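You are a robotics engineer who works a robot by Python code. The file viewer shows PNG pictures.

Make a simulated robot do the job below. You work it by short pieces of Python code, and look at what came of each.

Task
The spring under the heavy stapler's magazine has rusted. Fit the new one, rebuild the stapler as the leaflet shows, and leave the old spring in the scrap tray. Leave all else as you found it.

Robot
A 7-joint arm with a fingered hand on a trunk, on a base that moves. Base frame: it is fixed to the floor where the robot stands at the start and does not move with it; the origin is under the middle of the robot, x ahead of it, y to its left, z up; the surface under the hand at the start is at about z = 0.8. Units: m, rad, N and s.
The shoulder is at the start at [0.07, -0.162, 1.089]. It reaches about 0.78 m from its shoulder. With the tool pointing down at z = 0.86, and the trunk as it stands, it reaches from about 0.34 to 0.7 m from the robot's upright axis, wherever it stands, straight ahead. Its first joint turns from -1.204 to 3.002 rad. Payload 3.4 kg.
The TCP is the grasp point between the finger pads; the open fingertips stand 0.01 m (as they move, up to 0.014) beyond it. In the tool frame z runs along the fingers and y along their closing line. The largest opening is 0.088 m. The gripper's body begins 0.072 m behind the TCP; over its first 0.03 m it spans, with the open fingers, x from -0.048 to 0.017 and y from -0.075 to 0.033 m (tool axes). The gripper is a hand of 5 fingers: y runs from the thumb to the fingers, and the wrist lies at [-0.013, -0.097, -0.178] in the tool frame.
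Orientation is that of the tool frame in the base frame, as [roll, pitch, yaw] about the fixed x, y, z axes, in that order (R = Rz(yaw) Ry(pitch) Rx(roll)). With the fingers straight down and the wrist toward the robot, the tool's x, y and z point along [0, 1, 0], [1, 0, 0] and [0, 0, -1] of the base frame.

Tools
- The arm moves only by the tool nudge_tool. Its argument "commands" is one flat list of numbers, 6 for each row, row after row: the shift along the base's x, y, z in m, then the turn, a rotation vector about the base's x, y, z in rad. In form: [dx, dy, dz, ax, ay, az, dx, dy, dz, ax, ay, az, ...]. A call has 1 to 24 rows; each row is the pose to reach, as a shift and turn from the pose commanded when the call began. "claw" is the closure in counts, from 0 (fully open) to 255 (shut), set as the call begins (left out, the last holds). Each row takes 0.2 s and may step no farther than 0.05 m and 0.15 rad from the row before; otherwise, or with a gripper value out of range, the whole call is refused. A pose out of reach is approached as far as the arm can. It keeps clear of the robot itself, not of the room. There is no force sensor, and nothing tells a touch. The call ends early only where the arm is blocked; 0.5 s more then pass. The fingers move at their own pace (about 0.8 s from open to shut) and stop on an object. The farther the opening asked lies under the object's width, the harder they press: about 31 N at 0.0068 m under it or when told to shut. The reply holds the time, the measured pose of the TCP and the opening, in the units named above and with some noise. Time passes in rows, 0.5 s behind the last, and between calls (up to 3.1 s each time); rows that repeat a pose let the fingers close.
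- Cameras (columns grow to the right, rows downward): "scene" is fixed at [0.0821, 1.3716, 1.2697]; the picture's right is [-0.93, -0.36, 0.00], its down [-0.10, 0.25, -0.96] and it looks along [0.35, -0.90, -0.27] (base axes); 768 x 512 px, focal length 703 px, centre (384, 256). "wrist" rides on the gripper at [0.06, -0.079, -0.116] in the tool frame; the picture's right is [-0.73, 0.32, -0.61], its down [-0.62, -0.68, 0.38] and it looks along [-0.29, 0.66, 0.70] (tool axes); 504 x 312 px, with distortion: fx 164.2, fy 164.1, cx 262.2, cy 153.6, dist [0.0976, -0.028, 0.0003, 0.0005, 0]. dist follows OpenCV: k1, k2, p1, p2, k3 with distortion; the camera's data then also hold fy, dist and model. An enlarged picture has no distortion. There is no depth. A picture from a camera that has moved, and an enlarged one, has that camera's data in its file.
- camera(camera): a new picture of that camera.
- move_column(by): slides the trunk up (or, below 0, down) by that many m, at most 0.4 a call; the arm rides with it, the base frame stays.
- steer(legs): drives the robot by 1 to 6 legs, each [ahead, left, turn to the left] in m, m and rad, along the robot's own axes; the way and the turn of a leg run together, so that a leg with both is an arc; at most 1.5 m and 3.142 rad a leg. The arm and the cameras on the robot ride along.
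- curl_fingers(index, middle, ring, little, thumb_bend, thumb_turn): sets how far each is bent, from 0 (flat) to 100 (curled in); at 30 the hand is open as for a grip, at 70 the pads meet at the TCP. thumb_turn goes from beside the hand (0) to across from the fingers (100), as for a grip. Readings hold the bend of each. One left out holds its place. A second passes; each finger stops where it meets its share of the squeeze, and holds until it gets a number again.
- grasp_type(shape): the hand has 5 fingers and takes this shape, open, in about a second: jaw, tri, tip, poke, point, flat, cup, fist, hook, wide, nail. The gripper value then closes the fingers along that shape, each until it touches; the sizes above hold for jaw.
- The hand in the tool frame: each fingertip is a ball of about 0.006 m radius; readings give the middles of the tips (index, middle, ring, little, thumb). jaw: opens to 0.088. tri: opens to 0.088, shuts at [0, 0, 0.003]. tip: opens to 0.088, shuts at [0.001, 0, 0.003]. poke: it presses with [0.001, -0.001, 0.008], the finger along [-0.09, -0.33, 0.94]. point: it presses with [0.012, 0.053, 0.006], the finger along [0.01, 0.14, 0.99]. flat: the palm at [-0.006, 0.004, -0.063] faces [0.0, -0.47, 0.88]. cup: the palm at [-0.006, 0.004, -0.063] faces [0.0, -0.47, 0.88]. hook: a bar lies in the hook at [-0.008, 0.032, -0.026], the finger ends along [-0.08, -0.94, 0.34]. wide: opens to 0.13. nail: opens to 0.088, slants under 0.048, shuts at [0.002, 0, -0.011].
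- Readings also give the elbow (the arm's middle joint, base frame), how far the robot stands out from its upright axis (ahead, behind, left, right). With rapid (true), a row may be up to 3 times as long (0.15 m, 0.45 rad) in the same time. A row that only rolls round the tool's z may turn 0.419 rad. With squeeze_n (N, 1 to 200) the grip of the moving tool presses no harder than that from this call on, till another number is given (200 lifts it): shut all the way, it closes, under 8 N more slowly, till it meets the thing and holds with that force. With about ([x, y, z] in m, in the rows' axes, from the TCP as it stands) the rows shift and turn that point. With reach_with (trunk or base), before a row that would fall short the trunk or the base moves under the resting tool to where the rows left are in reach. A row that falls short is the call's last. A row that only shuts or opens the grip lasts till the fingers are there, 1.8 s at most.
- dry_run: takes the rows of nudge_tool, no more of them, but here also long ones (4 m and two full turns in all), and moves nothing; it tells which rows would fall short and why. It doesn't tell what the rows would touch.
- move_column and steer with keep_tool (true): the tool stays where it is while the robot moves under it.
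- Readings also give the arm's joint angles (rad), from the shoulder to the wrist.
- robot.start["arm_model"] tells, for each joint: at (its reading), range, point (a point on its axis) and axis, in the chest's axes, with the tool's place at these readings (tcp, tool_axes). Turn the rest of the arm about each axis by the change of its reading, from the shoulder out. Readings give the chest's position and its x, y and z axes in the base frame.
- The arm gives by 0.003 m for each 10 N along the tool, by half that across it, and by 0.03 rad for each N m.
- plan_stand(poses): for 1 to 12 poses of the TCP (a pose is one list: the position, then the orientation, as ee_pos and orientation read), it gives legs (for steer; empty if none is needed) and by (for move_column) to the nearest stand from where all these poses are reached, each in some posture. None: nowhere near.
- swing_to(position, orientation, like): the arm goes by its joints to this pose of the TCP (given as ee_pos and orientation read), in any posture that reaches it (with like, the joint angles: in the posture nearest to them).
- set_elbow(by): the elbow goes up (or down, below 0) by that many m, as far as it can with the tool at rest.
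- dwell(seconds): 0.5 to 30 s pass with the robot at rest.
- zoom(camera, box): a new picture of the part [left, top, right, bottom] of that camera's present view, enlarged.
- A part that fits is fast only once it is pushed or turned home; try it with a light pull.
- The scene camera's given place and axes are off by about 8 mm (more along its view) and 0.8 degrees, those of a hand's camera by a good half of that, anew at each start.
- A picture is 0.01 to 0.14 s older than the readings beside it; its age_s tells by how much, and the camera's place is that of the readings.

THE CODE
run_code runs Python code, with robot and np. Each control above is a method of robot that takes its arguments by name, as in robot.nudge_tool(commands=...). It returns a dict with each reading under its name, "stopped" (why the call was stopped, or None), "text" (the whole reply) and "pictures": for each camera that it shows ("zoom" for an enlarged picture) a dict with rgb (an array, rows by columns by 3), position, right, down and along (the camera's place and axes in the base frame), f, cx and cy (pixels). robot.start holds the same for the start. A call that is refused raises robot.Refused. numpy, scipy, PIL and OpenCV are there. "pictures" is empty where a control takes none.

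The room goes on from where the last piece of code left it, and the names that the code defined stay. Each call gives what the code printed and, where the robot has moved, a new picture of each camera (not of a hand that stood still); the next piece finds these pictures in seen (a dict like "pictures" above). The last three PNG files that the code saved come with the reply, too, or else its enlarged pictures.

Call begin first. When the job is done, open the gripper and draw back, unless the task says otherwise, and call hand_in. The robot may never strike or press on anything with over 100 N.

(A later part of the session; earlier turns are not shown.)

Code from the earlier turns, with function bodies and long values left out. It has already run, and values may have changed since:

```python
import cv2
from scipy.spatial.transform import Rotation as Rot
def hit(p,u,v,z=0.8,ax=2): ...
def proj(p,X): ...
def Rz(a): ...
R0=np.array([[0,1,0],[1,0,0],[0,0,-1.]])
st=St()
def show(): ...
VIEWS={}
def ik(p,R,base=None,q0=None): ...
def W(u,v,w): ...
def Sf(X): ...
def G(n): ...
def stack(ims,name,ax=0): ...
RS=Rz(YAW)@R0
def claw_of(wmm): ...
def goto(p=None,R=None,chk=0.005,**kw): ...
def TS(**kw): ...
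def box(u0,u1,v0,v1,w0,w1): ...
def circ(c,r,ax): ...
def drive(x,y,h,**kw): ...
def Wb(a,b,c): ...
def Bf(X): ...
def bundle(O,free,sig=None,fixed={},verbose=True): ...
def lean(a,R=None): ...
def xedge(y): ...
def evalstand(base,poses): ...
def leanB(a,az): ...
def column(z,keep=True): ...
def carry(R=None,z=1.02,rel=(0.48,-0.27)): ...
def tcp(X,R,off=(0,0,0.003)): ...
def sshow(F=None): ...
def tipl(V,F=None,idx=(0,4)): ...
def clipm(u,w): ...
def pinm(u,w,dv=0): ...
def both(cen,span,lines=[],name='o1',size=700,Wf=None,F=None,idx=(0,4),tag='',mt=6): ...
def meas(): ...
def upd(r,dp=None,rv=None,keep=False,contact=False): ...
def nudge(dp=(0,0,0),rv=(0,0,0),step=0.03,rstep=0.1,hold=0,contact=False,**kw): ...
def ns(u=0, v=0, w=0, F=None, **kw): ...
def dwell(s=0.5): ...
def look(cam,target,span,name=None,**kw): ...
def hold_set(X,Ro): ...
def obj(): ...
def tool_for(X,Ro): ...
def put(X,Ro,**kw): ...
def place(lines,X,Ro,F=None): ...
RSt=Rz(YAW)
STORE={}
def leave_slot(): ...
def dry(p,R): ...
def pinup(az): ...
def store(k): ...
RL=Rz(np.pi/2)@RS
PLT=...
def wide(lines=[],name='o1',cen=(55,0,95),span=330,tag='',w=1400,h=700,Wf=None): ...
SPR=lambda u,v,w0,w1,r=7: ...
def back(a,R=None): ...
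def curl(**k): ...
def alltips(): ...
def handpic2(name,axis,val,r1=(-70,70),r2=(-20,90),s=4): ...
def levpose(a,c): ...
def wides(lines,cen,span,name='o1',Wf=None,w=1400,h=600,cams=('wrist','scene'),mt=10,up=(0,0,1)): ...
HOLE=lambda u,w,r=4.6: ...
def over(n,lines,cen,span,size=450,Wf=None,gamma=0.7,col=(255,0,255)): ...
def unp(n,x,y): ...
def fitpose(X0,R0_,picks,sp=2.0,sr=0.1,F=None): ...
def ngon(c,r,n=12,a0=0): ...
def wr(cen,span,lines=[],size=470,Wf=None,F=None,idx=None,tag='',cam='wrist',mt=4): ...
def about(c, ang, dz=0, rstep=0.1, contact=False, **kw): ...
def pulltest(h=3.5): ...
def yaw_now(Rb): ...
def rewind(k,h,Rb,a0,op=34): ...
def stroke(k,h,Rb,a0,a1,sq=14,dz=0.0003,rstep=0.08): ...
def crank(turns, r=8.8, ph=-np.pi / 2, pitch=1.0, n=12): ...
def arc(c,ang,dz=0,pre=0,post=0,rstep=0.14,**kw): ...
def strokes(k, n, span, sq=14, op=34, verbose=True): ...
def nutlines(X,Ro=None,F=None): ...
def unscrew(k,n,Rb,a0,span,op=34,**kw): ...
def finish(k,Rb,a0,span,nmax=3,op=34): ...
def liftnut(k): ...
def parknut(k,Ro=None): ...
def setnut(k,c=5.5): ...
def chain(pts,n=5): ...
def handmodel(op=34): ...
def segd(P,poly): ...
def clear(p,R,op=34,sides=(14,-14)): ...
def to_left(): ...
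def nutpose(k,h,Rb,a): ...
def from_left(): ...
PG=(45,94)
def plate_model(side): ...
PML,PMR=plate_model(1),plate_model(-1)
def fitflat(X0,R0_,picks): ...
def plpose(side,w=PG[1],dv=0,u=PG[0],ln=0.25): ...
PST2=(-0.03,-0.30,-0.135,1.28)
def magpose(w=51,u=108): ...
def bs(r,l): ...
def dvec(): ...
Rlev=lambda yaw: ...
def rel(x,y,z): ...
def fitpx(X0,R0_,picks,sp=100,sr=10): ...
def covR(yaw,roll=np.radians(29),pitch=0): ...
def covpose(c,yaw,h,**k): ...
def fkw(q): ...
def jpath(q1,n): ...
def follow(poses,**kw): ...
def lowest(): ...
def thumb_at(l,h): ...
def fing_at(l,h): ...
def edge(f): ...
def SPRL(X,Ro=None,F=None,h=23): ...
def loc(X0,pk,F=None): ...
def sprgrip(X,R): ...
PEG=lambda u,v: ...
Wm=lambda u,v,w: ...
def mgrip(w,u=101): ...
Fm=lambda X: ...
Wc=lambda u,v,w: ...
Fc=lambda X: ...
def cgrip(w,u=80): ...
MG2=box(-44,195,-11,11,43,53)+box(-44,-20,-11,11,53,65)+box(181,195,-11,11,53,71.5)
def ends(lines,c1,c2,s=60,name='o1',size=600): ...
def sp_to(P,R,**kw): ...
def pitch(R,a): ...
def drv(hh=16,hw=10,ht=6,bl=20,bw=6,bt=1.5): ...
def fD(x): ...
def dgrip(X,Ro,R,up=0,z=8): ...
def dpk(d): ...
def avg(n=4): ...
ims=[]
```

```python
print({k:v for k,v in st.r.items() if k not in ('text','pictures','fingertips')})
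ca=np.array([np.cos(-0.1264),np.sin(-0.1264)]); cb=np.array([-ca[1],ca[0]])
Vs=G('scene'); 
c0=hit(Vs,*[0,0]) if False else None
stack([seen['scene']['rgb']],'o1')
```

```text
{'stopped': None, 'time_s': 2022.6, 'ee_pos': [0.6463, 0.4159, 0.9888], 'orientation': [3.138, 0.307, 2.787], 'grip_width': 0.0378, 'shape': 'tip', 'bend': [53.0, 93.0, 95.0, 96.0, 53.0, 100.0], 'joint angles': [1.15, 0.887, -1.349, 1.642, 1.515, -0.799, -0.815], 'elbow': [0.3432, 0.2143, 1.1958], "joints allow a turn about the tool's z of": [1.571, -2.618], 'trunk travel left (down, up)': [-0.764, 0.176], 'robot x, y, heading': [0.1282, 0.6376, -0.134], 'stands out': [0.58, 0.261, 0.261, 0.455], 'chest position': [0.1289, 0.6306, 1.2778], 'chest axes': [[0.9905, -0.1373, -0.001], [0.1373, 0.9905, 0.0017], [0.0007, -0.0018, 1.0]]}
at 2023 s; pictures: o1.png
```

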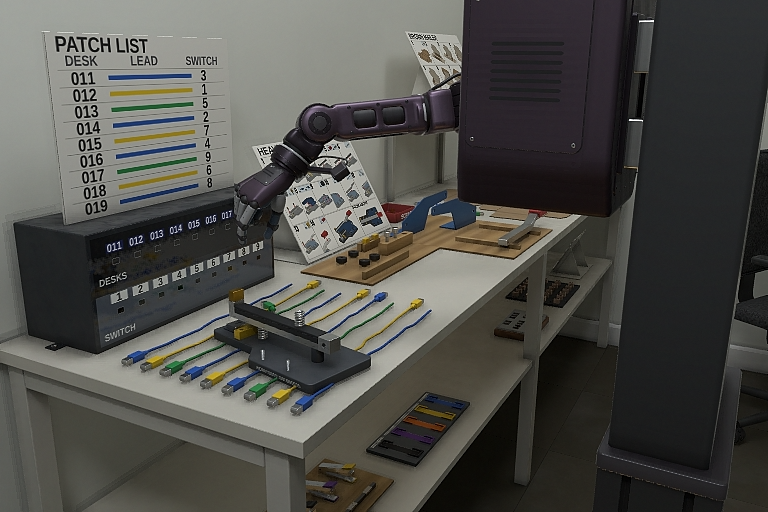

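```python
sc=seen['scene']; Cn=hit(sc,302,445); Ce=hit(sc,10,345); print(Cn,Ce)
eb=(Ce-Cn)[:2]/np.linalg.norm((Ce-Cn)[:2])
def tdist(x,y):
    d=np.array([x,y])-Cn[:2]; a=d@eb; b=d@np.array([-eb[1],eb[0]])
    return np.hypot(min(a,0),max(b,0))
import itertools,time
t0=time.time(); out=[]
for x,y,h,z in itertools.product((0.18,0.24,0.30,0.36),(0.86,0.92,0.98,1.04),(-0.3,-0.5,-0.7,-0.9),(1.26,1.33,1.40)):
    if tdist(x,y)<0.30: continue
    b=(x,y,h,z); q=np.array([1.25,0.53,-1.99,1.46,0.22,-0.95,1.85]); ms=[]
    for w in (93,150):
        q,e,m=ik(*plpose(-1,w),b,q); ms.append(min(m,q[3]-0.35) if e<0.1 else -e)
    out.append((round(min(ms),2),b,round(tdist(x,y),2),q.round(2)))
    if time.time()-t0>50: print('cut',b); break
out.sort(key=lambda o:-o[0])
for o in out[:15]: print(o)
print(robot.start['arm_model'] if False else '')
```

```text
[0.4653 0.6659 0.8   ] [1.0843 0.5547 0.8   ]
cut (0.36, 1.04, -0.3, 1.4)
(np.float64(0.16), (0.3, 1.04, -0.5, 1.4), np.float64(0.41), array([ 1.18,  0.64, -2.09,  1.03,  0.78, -1.26,  2.37]))
(np.float64(0.15), (0.3, 1.04, -0.3, 1.4), np.float64(0.41), array([ 1.12,  0.92, -2.05,  1.18,  0.75, -1.26,  2.46]))
(np.float64(0.13), (0.36, 1.04, -0.3, 1.4), np.float64(0.39), array([ 1.05,  1.09, -2.  ,  1.38,  0.62, -1.28,  2.53]))
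(np.float64(0.12), (0.24, 1.04, -0.5, 1.33), np.float64(0.44), array([ 1.39,  0.54, -2.24,  1.  ,  0.99, -1.29,  2.27]))
(np.float64(0.11), (0.24, 0.98, -0.5, 1.4), np.float64(0.39), array([ 1.24,  0.42, -2.25,  0.96,  0.97, -1.31,  2.44]))
(np.float64(0.11), (0.3, 1.04, -0.7, 1.33), np.float64(0.41), array([ 1.43,  0.43, -2.28,  1.11,  0.94, -1.3 ,  2.32]))
(np.float64(0.11), (0.3, 1.04, -0.9, 1.26), np.float64(0.41), array([ 1.6 ,  0.18, -2.35,  1.08,  1.11, -1.31,  2.2 ]))
(np.float64(0.1), (0.24, 0.98, -0.3, 1.4), np.float64(0.39), array([ 1.25,  0.7 , -2.25,  1.15,  0.94, -1.31,  2.56]))
(np.float64(0.1), (0.24, 1.04, -0.3, 1.33), np.float64(0.44), array([ 1.41,  0.85, -2.25,  1.19,  0.95, -1.31,  2.37]))
(np.float64(0.09), (0.18, 1.04, -0.5, 1.26), np.float64(0.47), array([ 1.51,  0.39, -2.29,  0.8 ,  1.18, -1.32,  2.08]))
(np.float64(0.09), (0.24, 1.04, -0.7, 1.26), np.float64(0.44), array([ 1.57,  0.28, -2.34,  0.97,  1.16, -1.32,  2.16]))
(np.float64(0.09), (0.3, 0.98, -0.7, 1.4), np.float64(0.35), array([ 1.28,  0.32, -2.3 ,  1.09,  0.9 , -1.32,  2.49]))
(np.float64(0.09), (0.3, 1.04, -0.5, 1.33), np.float64(0.41), array([ 1.46,  0.72, -2.31,  1.3 ,  0.9 , -1.33,  2.42]))
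(np.float64(0.08), (0.18, 0.98, -0.5, 1.33), np.float64(0.42), array([ 1.4 ,  0.31, -2.33,  0.86,  1.17, -1.33,  2.29]))
(np.float64(0.08), (0.24, 0.98, -0.7, 1.33), np.float64(0.39), array([ 1.45,  0.19, -2.39,  1.03,  1.13, -1.34,  2.38]))
at 2023 s; pictures: none, as the robot has not moved
```

```python
V=look('wrist',np.array([0.75,1.5,0.0]),2.2,'floor',w=800,h=600,savef=False); Vg=G('floor'); im=(255*(V['rgb']/255.)**0.6).astype(np.uint8).copy()
for x in np.arange(0.0,1.41,0.2):
    cv2.polylines(im,[np.round(proj(Vg,[np.array([x,y,0]) for y in np.arange(0.8,2.01,0.1)])).astype(np.int32)],False,(0,255,0),1)
for y in np.arange(0.8,2.01,0.2):
    cv2.polylines(im,[np.round(proj(Vg,[np.array([x,y,0]) for x in np.arange(0,1.41,0.1)])).astype(np.int32)],False,(0,255,0),1)
    for x in (0.4,0.8,1.2): cv2.putText(im,f'{x:.1f},{y:.1f}',tuple(int(c) for c in proj(Vg,[np.array([x,y,0])])[0]),0,0.4,(255,0,255),1)
stack([im],'o1')
t0=time.time(); out=[]
for x,y,h,z in itertools.product((0.42,0.52,0.62),(1.02,1.10),(-0.5,-0.8,-1.1),(1.28,1.38)):
    b=(x,y,h,z); q=np.array([1.2,0.64,-2.0,1.2,0.6,-1.1,2.2]); ms=[]
    for w in (93,150):
        q,e,m=ik(*plpose(-1,w),b,q); ms.append(min(m,q[3]-0.35) if e<0.1 else -e)
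    out.append((round(float(min(ms)),2),b,round(float(tdist(x,y)),2),q.round(2)))
    if time.time()-t0>40: print('cut',b); break
out.sort(key=lambda o:-o[0])
for o in out[:18]: print(o)
```

```text
(0.45, (0.62, 1.1, -0.5, 1.38), 0.45, array([-0.1 ,  0.35,  0.85,  1.49, -0.26, -0.97,  0.75]))
(0.4, (0.62, 1.02, -0.5, 1.38), 0.38, array([-0.19,  0.09,  0.92,  1.81, -0.3 , -1.01,  0.65]))
(0.38, (0.62, 1.02, -0.8, 1.38), 0.38, array([-0.02,  0.07,  0.58,  1.76, -0.43, -1.03,  0.65]))
(0.38, (0.62, 1.1, -0.5, 1.28), 0.45, array([ 0.61,  1.73, -1.47,  1.78,  0.4 , -1.04,  2.28]))
(0.37, (0.62, 1.02, -1.1, 1.38), 0.38, array([ 0.13,  0.05,  0.2 ,  1.63, -0.53, -1.05,  0.72]))
(0.31, (0.62, 1.1, -0.8, 1.38), 0.45, array([ 0.59,  1.15, -1.26,  1.43,  0.2 , -1.1 ,  2.03]))
(0.31, (0.62, 1.1, -1.1, 1.38), 0.45, array([ 0.93,  0.79, -1.54,  1.25,  0.22, -1.1 ,  1.89]))
(0.27, (0.52, 1.1, -1.1, 1.38), 0.44, array([ 1.09,  0.51, -1.77,  1.05,  0.37, -1.15,  1.98]))
(0.26, (0.52, 1.1, -0.5, 1.38), 0.44, array([ 0.61,  1.28, -1.41,  1.45,  0.35, -1.16,  2.27]))
(0.23, (0.42, 1.1, -0.8, 1.38), 0.44, array([ 1.15,  0.62, -1.91,  1.03,  0.56, -1.19,  2.14]))
(0.23, (0.52, 1.1, -0.8, 1.38), 0.44, array([ 1.04,  0.93, -1.78,  1.31,  0.39, -1.19,  2.16]))
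(0.21, (0.42, 1.1, -0.5, 1.38), 0.44, array([ 1.04,  1.04, -1.85,  1.26,  0.53, -1.2 ,  2.28]))
(0.21, (0.62, 1.1, -1.1, 1.28), 0.45, array([ 1.4 ,  0.92, -1.96,  1.55,  0.48, -1.21,  1.96]))
(0.2, (0.62, 1.1, -0.8, 1.28), 0.45, array([ 1.17,  1.36, -1.74,  1.72,  0.4 , -1.21,  2.  ]))
(0.19, (0.42, 1.1, -1.1, 1.28), 0.44, array([ 1.46,  0.28, -2.13,  1.05,  0.81, -1.23,  2.02]))
(0.18, (0.52, 1.1, -1.1, 1.28), 0.44, array([ 1.5 ,  0.6 , -2.13,  1.38,  0.66, -1.24,  2.08]))
(0.17, (0.62, 1.02, -0.5, 1.28), 0.38, array([ 0.48,  1.79, -1.47,  2.1 ,  0.28, -1.24,  2.52]))
(0.13, (0.42, 1.1, -0.8, 1.28), 0.44, array([ 1.54,  0.72, -2.22,  1.37,  0.77, -1.28,  2.19]))
at 2023 s; pictures: o1.png
```

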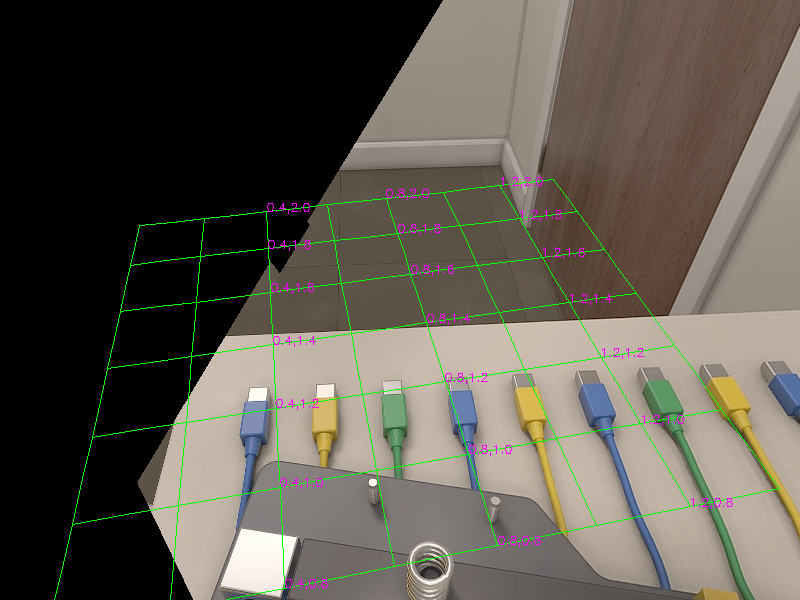

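```python
upd(robot.grasp_type(shape='tri'),keep=True); nudge(claw=claw_of(12))
carry(RS,z=1.02); column(1.36)
drive(0.10,0.82,-0.2); drive(0.26,1.01,-0.6); drive(0.55,1.10,-1.0); show()
goto(*plpose(-1,200),rstep=0.08); sshow()
goto(*plpose(-1,130),hold=1); sshow()
STUD=sum([circ((u,v,35),2,'w')+circ((u,v,20),3,'w') for u in (0,58) for v in (54,-54)],[])
wides(STUD+MG2,(60,0,50),330,h=600)
```

```text
t 2037.6 p [0.5853 0.5535 1.0197] rpy [-3.14, -0.003, 0.356] w 0.0113 q [ 0.853  1.124 -1.253  1.984  0.539 -1.115  1.264] base [0.5516, 1.1022, -1.008] chest z 1.3553
tcp [ 44.2 -12.7 202.7] idx [ 51.9 -26.1 201.3] mid [ 37.9 -25.1 202.7] th [ 44.   -0.7 196.9] w 11.3 q [ 0.85  0.81 -1.16  1.47  0.2  -1.41  1.68]
tcp [ 45.2 -15.  132.8] idx [ 52.8 -28.4 131.5] mid [ 38.8 -27.4 132.7] th [ 45.   -3.  126.9] w 11.3 q [ 0.79  0.71 -1.22  1.24  0.11 -1.24  1.78]
at 2042 s; pictures: scene, wrist, o1.png
```

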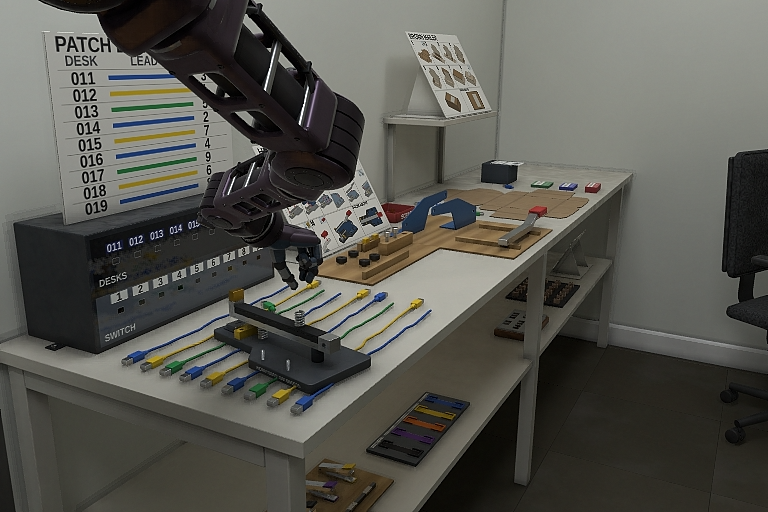

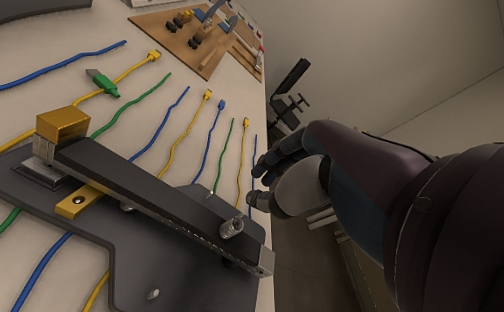

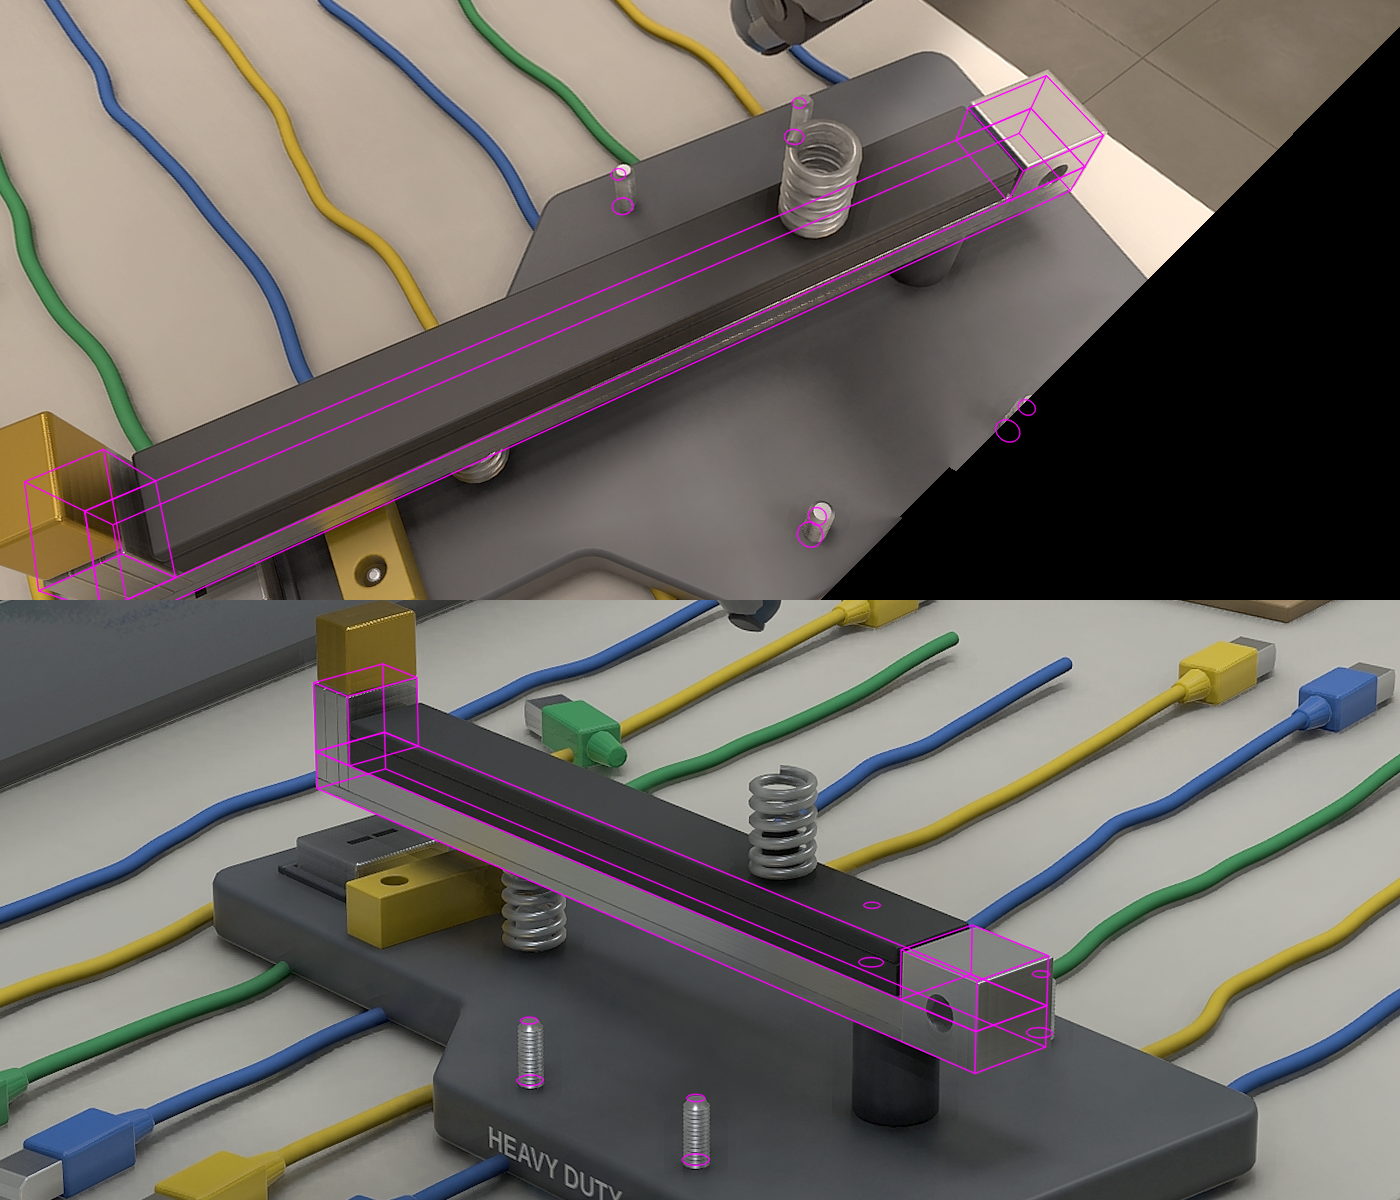

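```python
def Rrel(a=0): return Rz(st.r['robot x, y, heading'][2]+a)@R0
FST=(0.55,1.10,-1.0,1.39)
def to_end(): drive(0.10,0.82,-0.2); drive(0.26,1.01,-0.6); drive(*FST[:3])
def from_end(): drive(0.26,1.01,-0.6); drive(0.10,0.82,-0.2)
VIEWS['wrist_end']=VIEWS['wristW']; VIEWS['scene_end']=VIEWS['sceneW']
goto(W(45,-10,175)); carry(Rrel(-0.1),z=1.02)
from_end(); drive(*PST2[:3]); column(1.29); show()
Xp,Rp_=STORE['plR']['rest']
def pgrip(X,Ro,side,w=93,dv=0,u=45,ln=0.25):
    p,R=plpose(side,w,dv,u,ln); return X+Ro@(RSt.T@(p-W(0,0,0))),Ro@RSt.T@R
Wp=lambda u,v,w: Xp+Rp_@np.array([u,v,w])/1000; Fp=lambda X: Rp_.T@(np.array(X)-Xp)*1000
goto(*pgrip(Xp,Rp_,-1,160)); goto(*pgrip(Xp,Rp_,-1,122),hold=1); sshow(Fp)
wides(PMR,(75,-14,70),340,Wf=Wp,h=600)
```

```text
t 2058.6 p [ 0.4037 -0.6432  1.0208] rpy [3.135, -0.005, 1.324] w 0.0113 q [ 1.018  1.232 -1.248  2.082  0.747 -1.129  1.094] base [-0.0299, -0.3051, -0.138] chest z 1.2887
tcp [ 45.6 -13.6 124.8] idx [ 53.2 -26.9 123.5] mid [ 39.2 -25.9 124.7] th [ 45.5  -1.5 118.9] w 11.3 q [ 0.87  0.59 -1.3   1.51  0.13 -0.98  1.32]
at 2062 s; pictures: scene, wrist, o1.png
```

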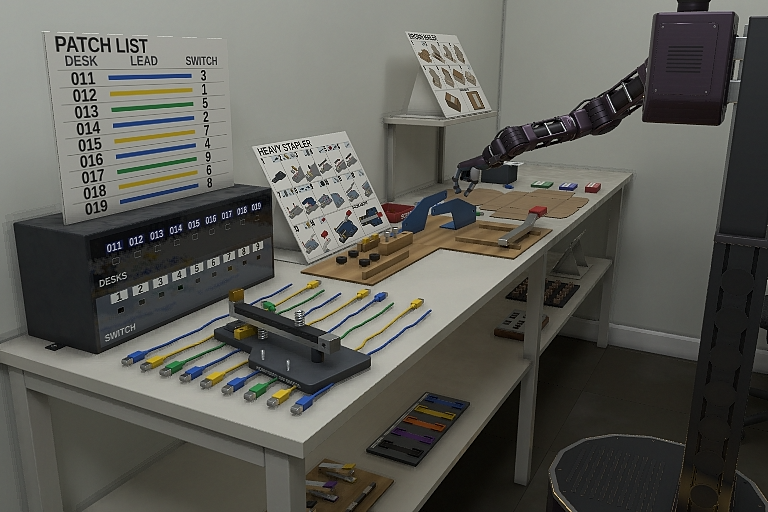

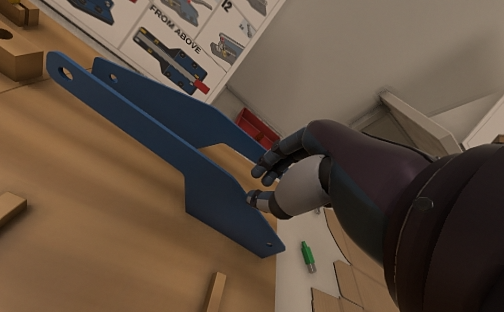

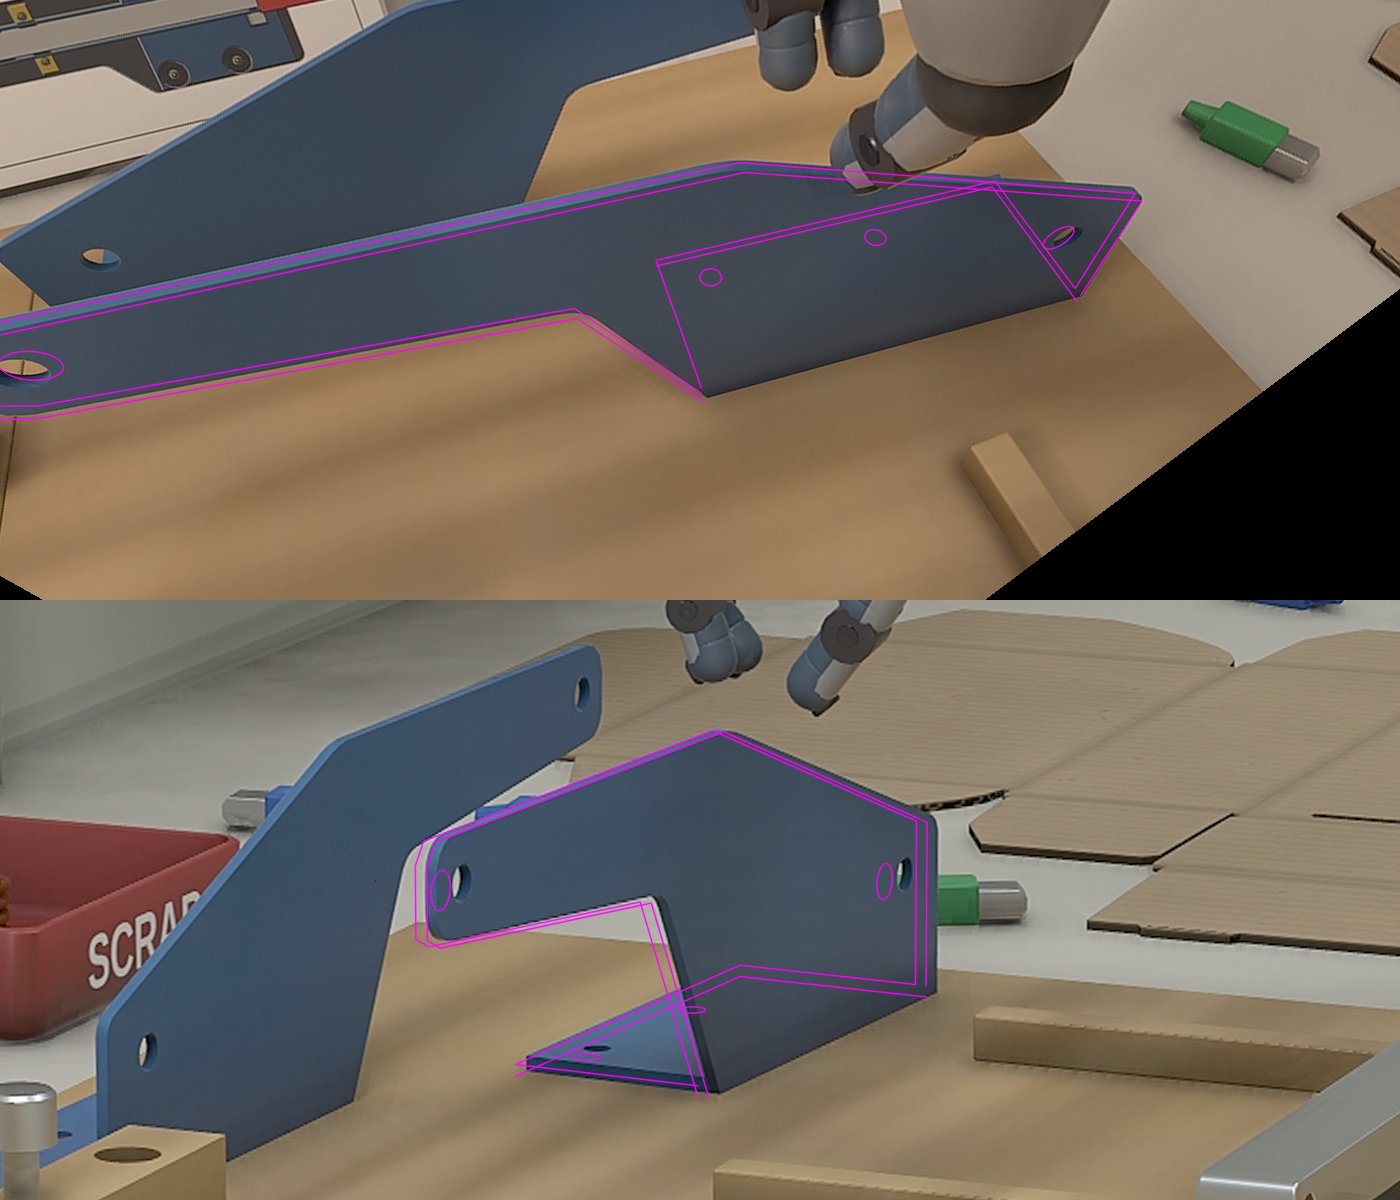

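```python
Xp=Xp+np.array([0,0,0.0018])
nudge(claw=claw_of(14))
goto(*pgrip(Xp,Rp_,-1,108,u=46),step=0.008); goto(*pgrip(Xp,Rp_,-1,91.5,u=46),step=0.004,hold=2); sshow(Fp); print((st.dev@Rp_*1000).round(1))
both((46,-14,92),80,PMR,Wf=Wp,F=Fp,idx=(0,1,4))
```

```text
tcp [ 46.  -14.   93.9] idx [ 52.6 -27.3  93.5] mid [ 39.5 -27.1  93. ] th [46.4 -0.7 88.5] w 13.2 q [ 0.83  0.56 -1.31  1.41  0.07 -0.91  1.34]
[ 0.1 -1.2  0.3]
at 2064 s; pictures: scene, wrist, o1.png
```

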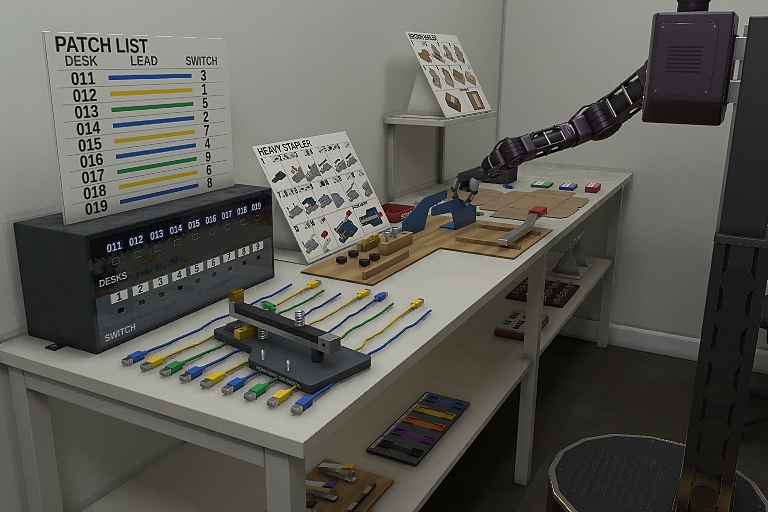

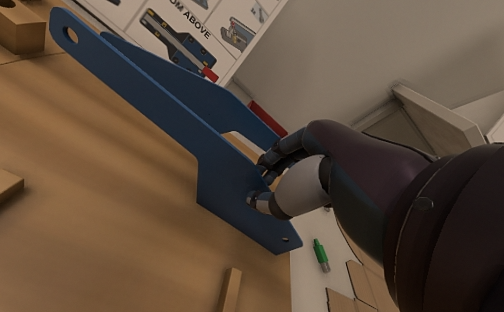

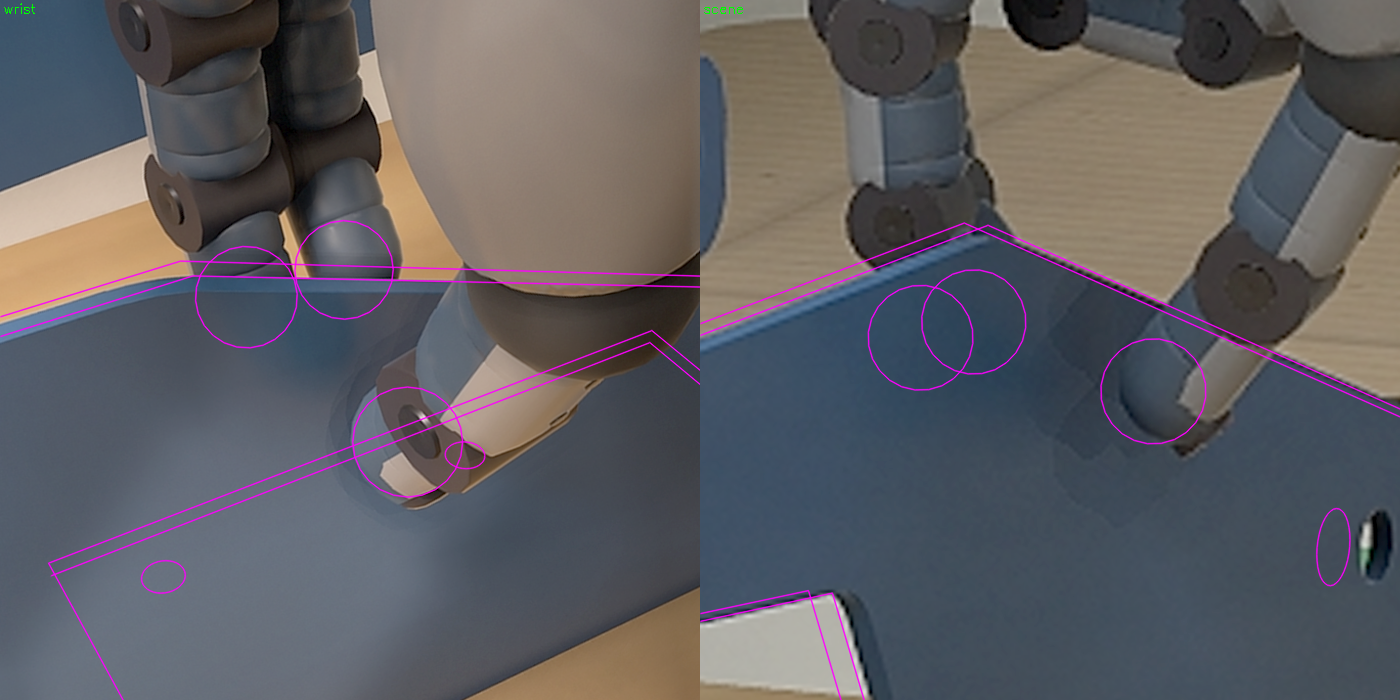

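```python
Xp=Xp+Rp_@np.array([0,0.0008,0]); goto(*pgrip(Xp,Rp_,-1,91.5,u=46),step=0.002,hold=1)
nudge(claw=claw_of(7),hold=2); nudge(claw=255,squeeze_n=26,hold=4); sshow(Fp); alltips()
hold_set(Xp,Rp_)
nudge((0,0,0.006),step=0.002); nudge((0,0,0.02),step=0.007,hold=2); alltips()
X,Ro=obj()
wides(place(PMR,X,Ro,Fp),(85,-14,95),400,Wf=Wp,h=600)
```

```text
tcp [ 45.7 -13.6  93.6] idx [ 51.4 -19.1  92.2] mid [ 39.5 -19.8  92. ] th [45.2 -9.8 92. ] w 0.7 q [ 0.82  0.56 -1.3   1.42  0.06 -0.92  1.34]
[[5.7, 5.0, 2.8], [-6.2, 5.6, 3.1], [-21.2, -4.2, -55.6], [-31.4, -5.5, -59.4], [-0.5, -4.1, 0.7]] [70.0, 70.0, 100.0, 100.0, 69.0, 100.0]
[[7.2, 5.1, 2.6], [-6.2, 5.6, 3.1], [-21.2, -4.2, -55.6], [-31.6, -5.1, -59.4], [-0.5, -4.1, 0.7]] [70.0, 70.0, 100.0, 100.0, 69.0, 100.0]
at 2072 s; pictures: scene, wrist, o1.png
```

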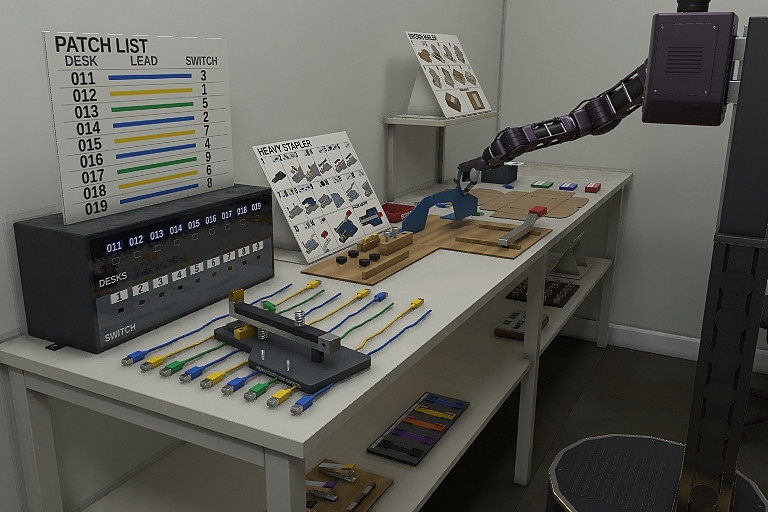

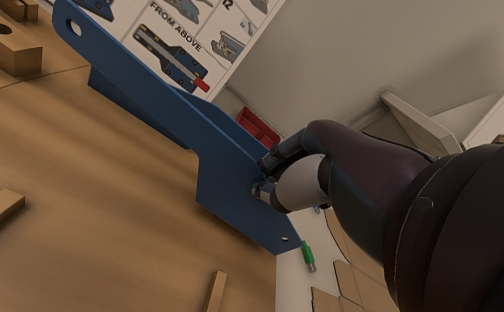

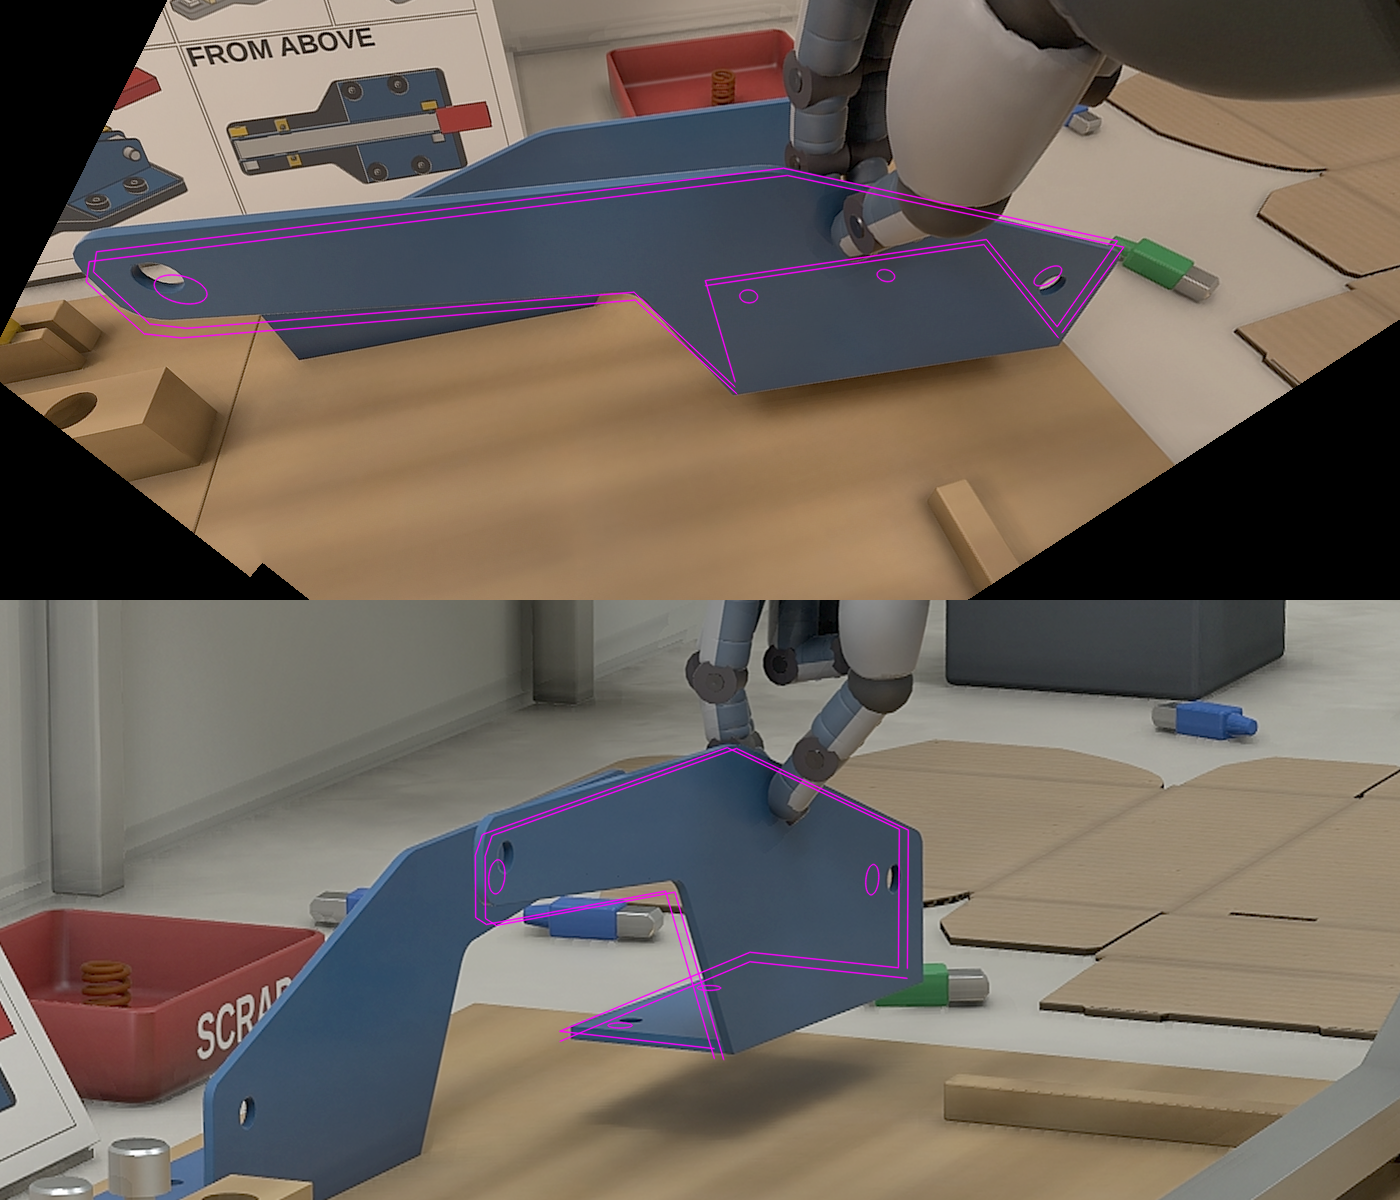

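```python
goto(np.r_[st.p[:2],1.0],step=0.02)
print(rel(0.5,-0.27,1.0),st.p)
goto(rel(0.52,-0.25,1.0),step=0.02); show()
column(1.38); show()
to_end(); show(); sshow()
X,Ro=obj(); print(Sf(X),np.degrees(Rot.from_matrix(RSt.T@Ro).as_rotvec()))
b=tuple(st.r['robot x, y, heading'])+(st.r['chest position'][2],)
for w in (85,60,40,20,0):
    q,e,m=ik(*tool_for(W(0,-12,w),RSt),b,st.q); print(w,q.round(2),round(e,3),round(m,2))
```

```text
[ 0.4282 -0.6413  1.    ] [ 0.5437 -0.5196  0.9992]
t 2075.1 p [ 0.4512 -0.6244  1.0007] rpy [2.886, 0.0, 1.357] w 0.0004 q [ 0.862  1.114 -1.21   2.025  0.325 -1.018  1.26 ] base [-0.0299, -0.3051, -0.138] chest z 1.2889
t 2077.0 p [ 0.4509 -0.624   1.0006] rpy [2.888, 0.0, 1.357] w 0.0001 q [ 0.728  1.011 -1.285  1.817  0.082 -0.86   1.407] base [-0.0299, -0.3051, -0.138] chest z 1.379
t 2087.3 p [0.6213 0.5259 1.0003] rpy [2.887, -0.002, 0.497] w 0.0 q [ 0.728  1.011 -1.285  1.817  0.084 -0.859  1.405] base [0.5467, 1.1007, -0.998] chest z 1.3788
tcp [ 68.8  96.4 200.3] idx [ 77.2  99.  198.8] mid [ 67.8  87.  198.3] th [ 65.8 100.  196.8] w 0.0 q [ 0.73  1.01 -1.28  1.82  0.08 -0.86  1.4 ]
[ 28.8151  71.1408 106.4401] [-0.0563 -0.219  48.6869]
85 [ 1.15  0.77 -1.81  1.26  0.41 -1.17  2.02] 0.0 0.25
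60 [ 1.03  0.73 -1.68  1.16  0.33 -1.13  1.98] 0.0 0.28
40 [ 0.93  0.69 -1.53  1.07  0.25 -1.1   1.93] 0.0 0.31
20 [ 0.47  0.27 -0.13  0.97 -0.52 -0.95  1.21] 0.0 0.47
0 [ 0.53  0.37 -0.42  0.85 -0.4  -0.93  1.43] 0.0 0.48
at 2087 s; pictures: scene, wrist
```

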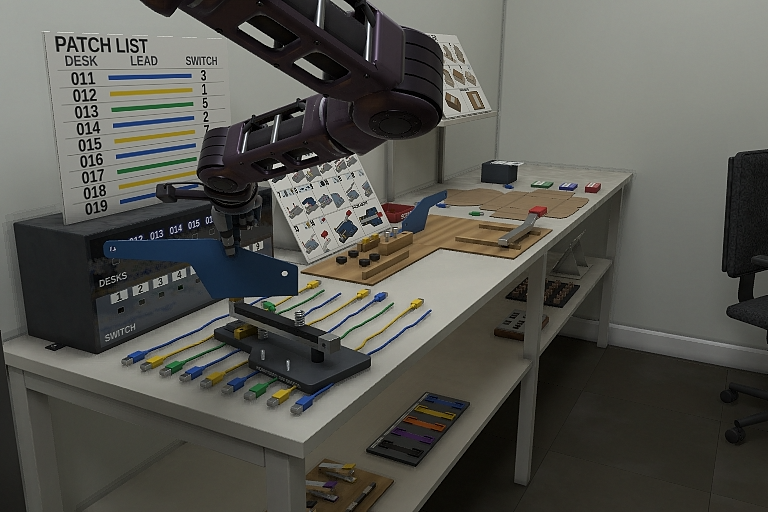

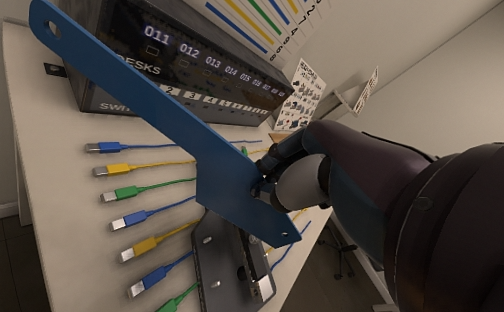

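```python
put(W(0,-14,92),RSt,step=0.025,rstep=0.08); sshow()
put(W(0,-14,36),RSt,step=0.015,hold=1); sshow()
X,Ro=obj()
def pmod(s): 
    return [[(x,s*12.5,z) for x,_,z in PLT[0]]+[(-52,s*12.5,20),(-52,s*12.5,23)]]+circ((204,s*12.5,97),4.6,'v')+circ((-33,s*12.5,53.8),4.6,'v')
wides(place(pmod(-1),X,Ro)+STUD,(85,-14,95),420,h=700)
```

```text
tcp [ 49.1 -27.  185. ] idx [ 54.8 -30.9 183.4] mid [ 41.6 -31.5 183.4] th [ 48.9 -22.1 182.4] w 0.0 q [ 0.79  0.73 -1.12  1.29  0.13 -1.3   1.68]
tcp [ 44.4 -27.5 129.5] idx [ 50.1 -31.5 127.9] mid [ 36.9 -32.1 127.9] th [ 44.7 -23.1 125.7] w 0.0 q [ 0.74  0.64 -1.13  1.08  0.05 -1.14  1.74]
at 2091 s; pictures: scene, wrist, o1.png
```

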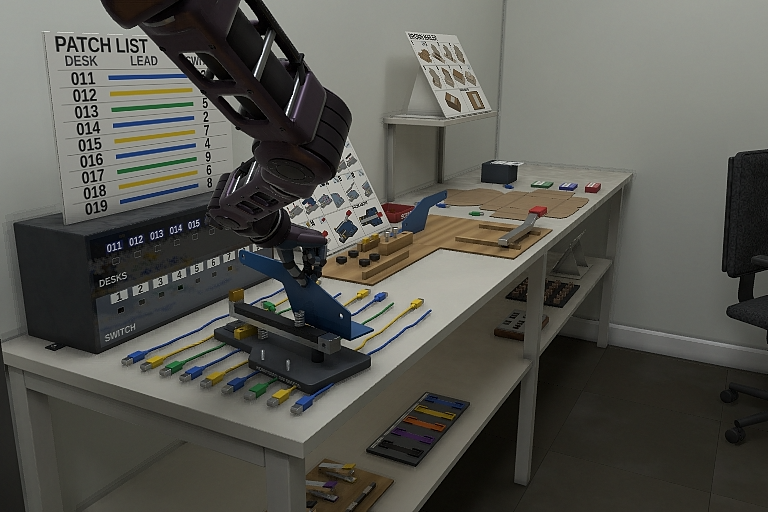

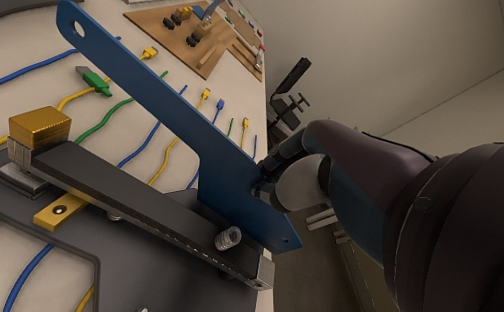

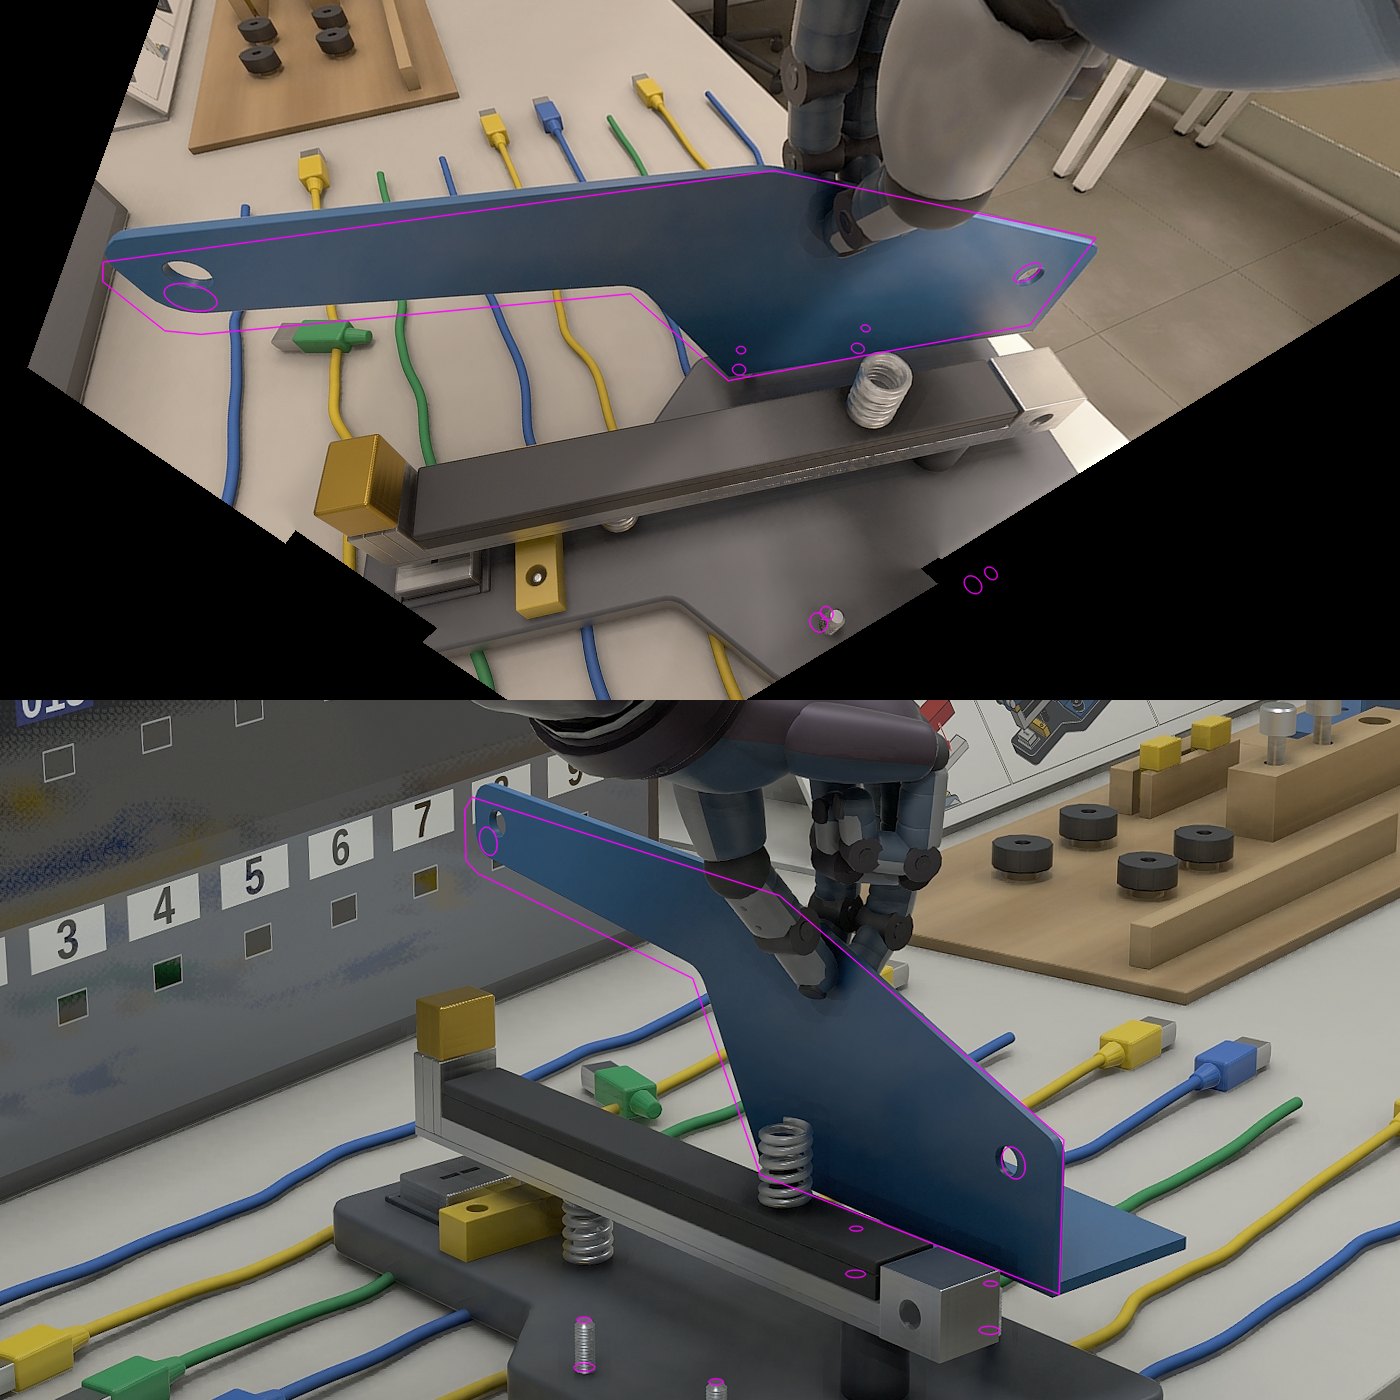

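```python
pk=[((204,-12.5,97),'wristW',(187,275)),((-33,-12.5,53.8),'wristW',(1031,275)),((73,-12.5,20),'wristW',(728,381)),((-52,-12.5,20),'wristW',(1034,329)),
    ((204,-12.5,97),'sceneW',(497,123)),((-33,-12.5,53.8),'sceneW',(1010,460)),((-52,-12.5,20),'sceneW',(1056,595)),((-52,-66,23),'sceneW',(1187,538))]
Xn,Rn=fitpose(X,Ro,pk,sp=5); hold_set(Xn,Rn)
r=[]
for n in ('MG1s','MG1'):
    r.append(np.concatenate([over(n,pmod(-1)+[[(-52,-12.5,20),(-52,-66,20),(-52,-66,23),(-52,-15.5,23)]],c,60,450) for c in ((204,-12.5,97),(65,-12.5,95),(-38,-12.5,45))],1))
stack(r,'o1')
```

```text
shift [0.35 1.8  1.45] rot deg [ 0.66 -1.   -0.83] res mm [-0.44 -0.14  0.58 -0.49  0.36 -1.35 -0.3  -0.27 -0.28  0.97  0.21  0.63 -0.76 -0.08 -0.48  0.69]
at 2091 s; pictures: o1.png
```

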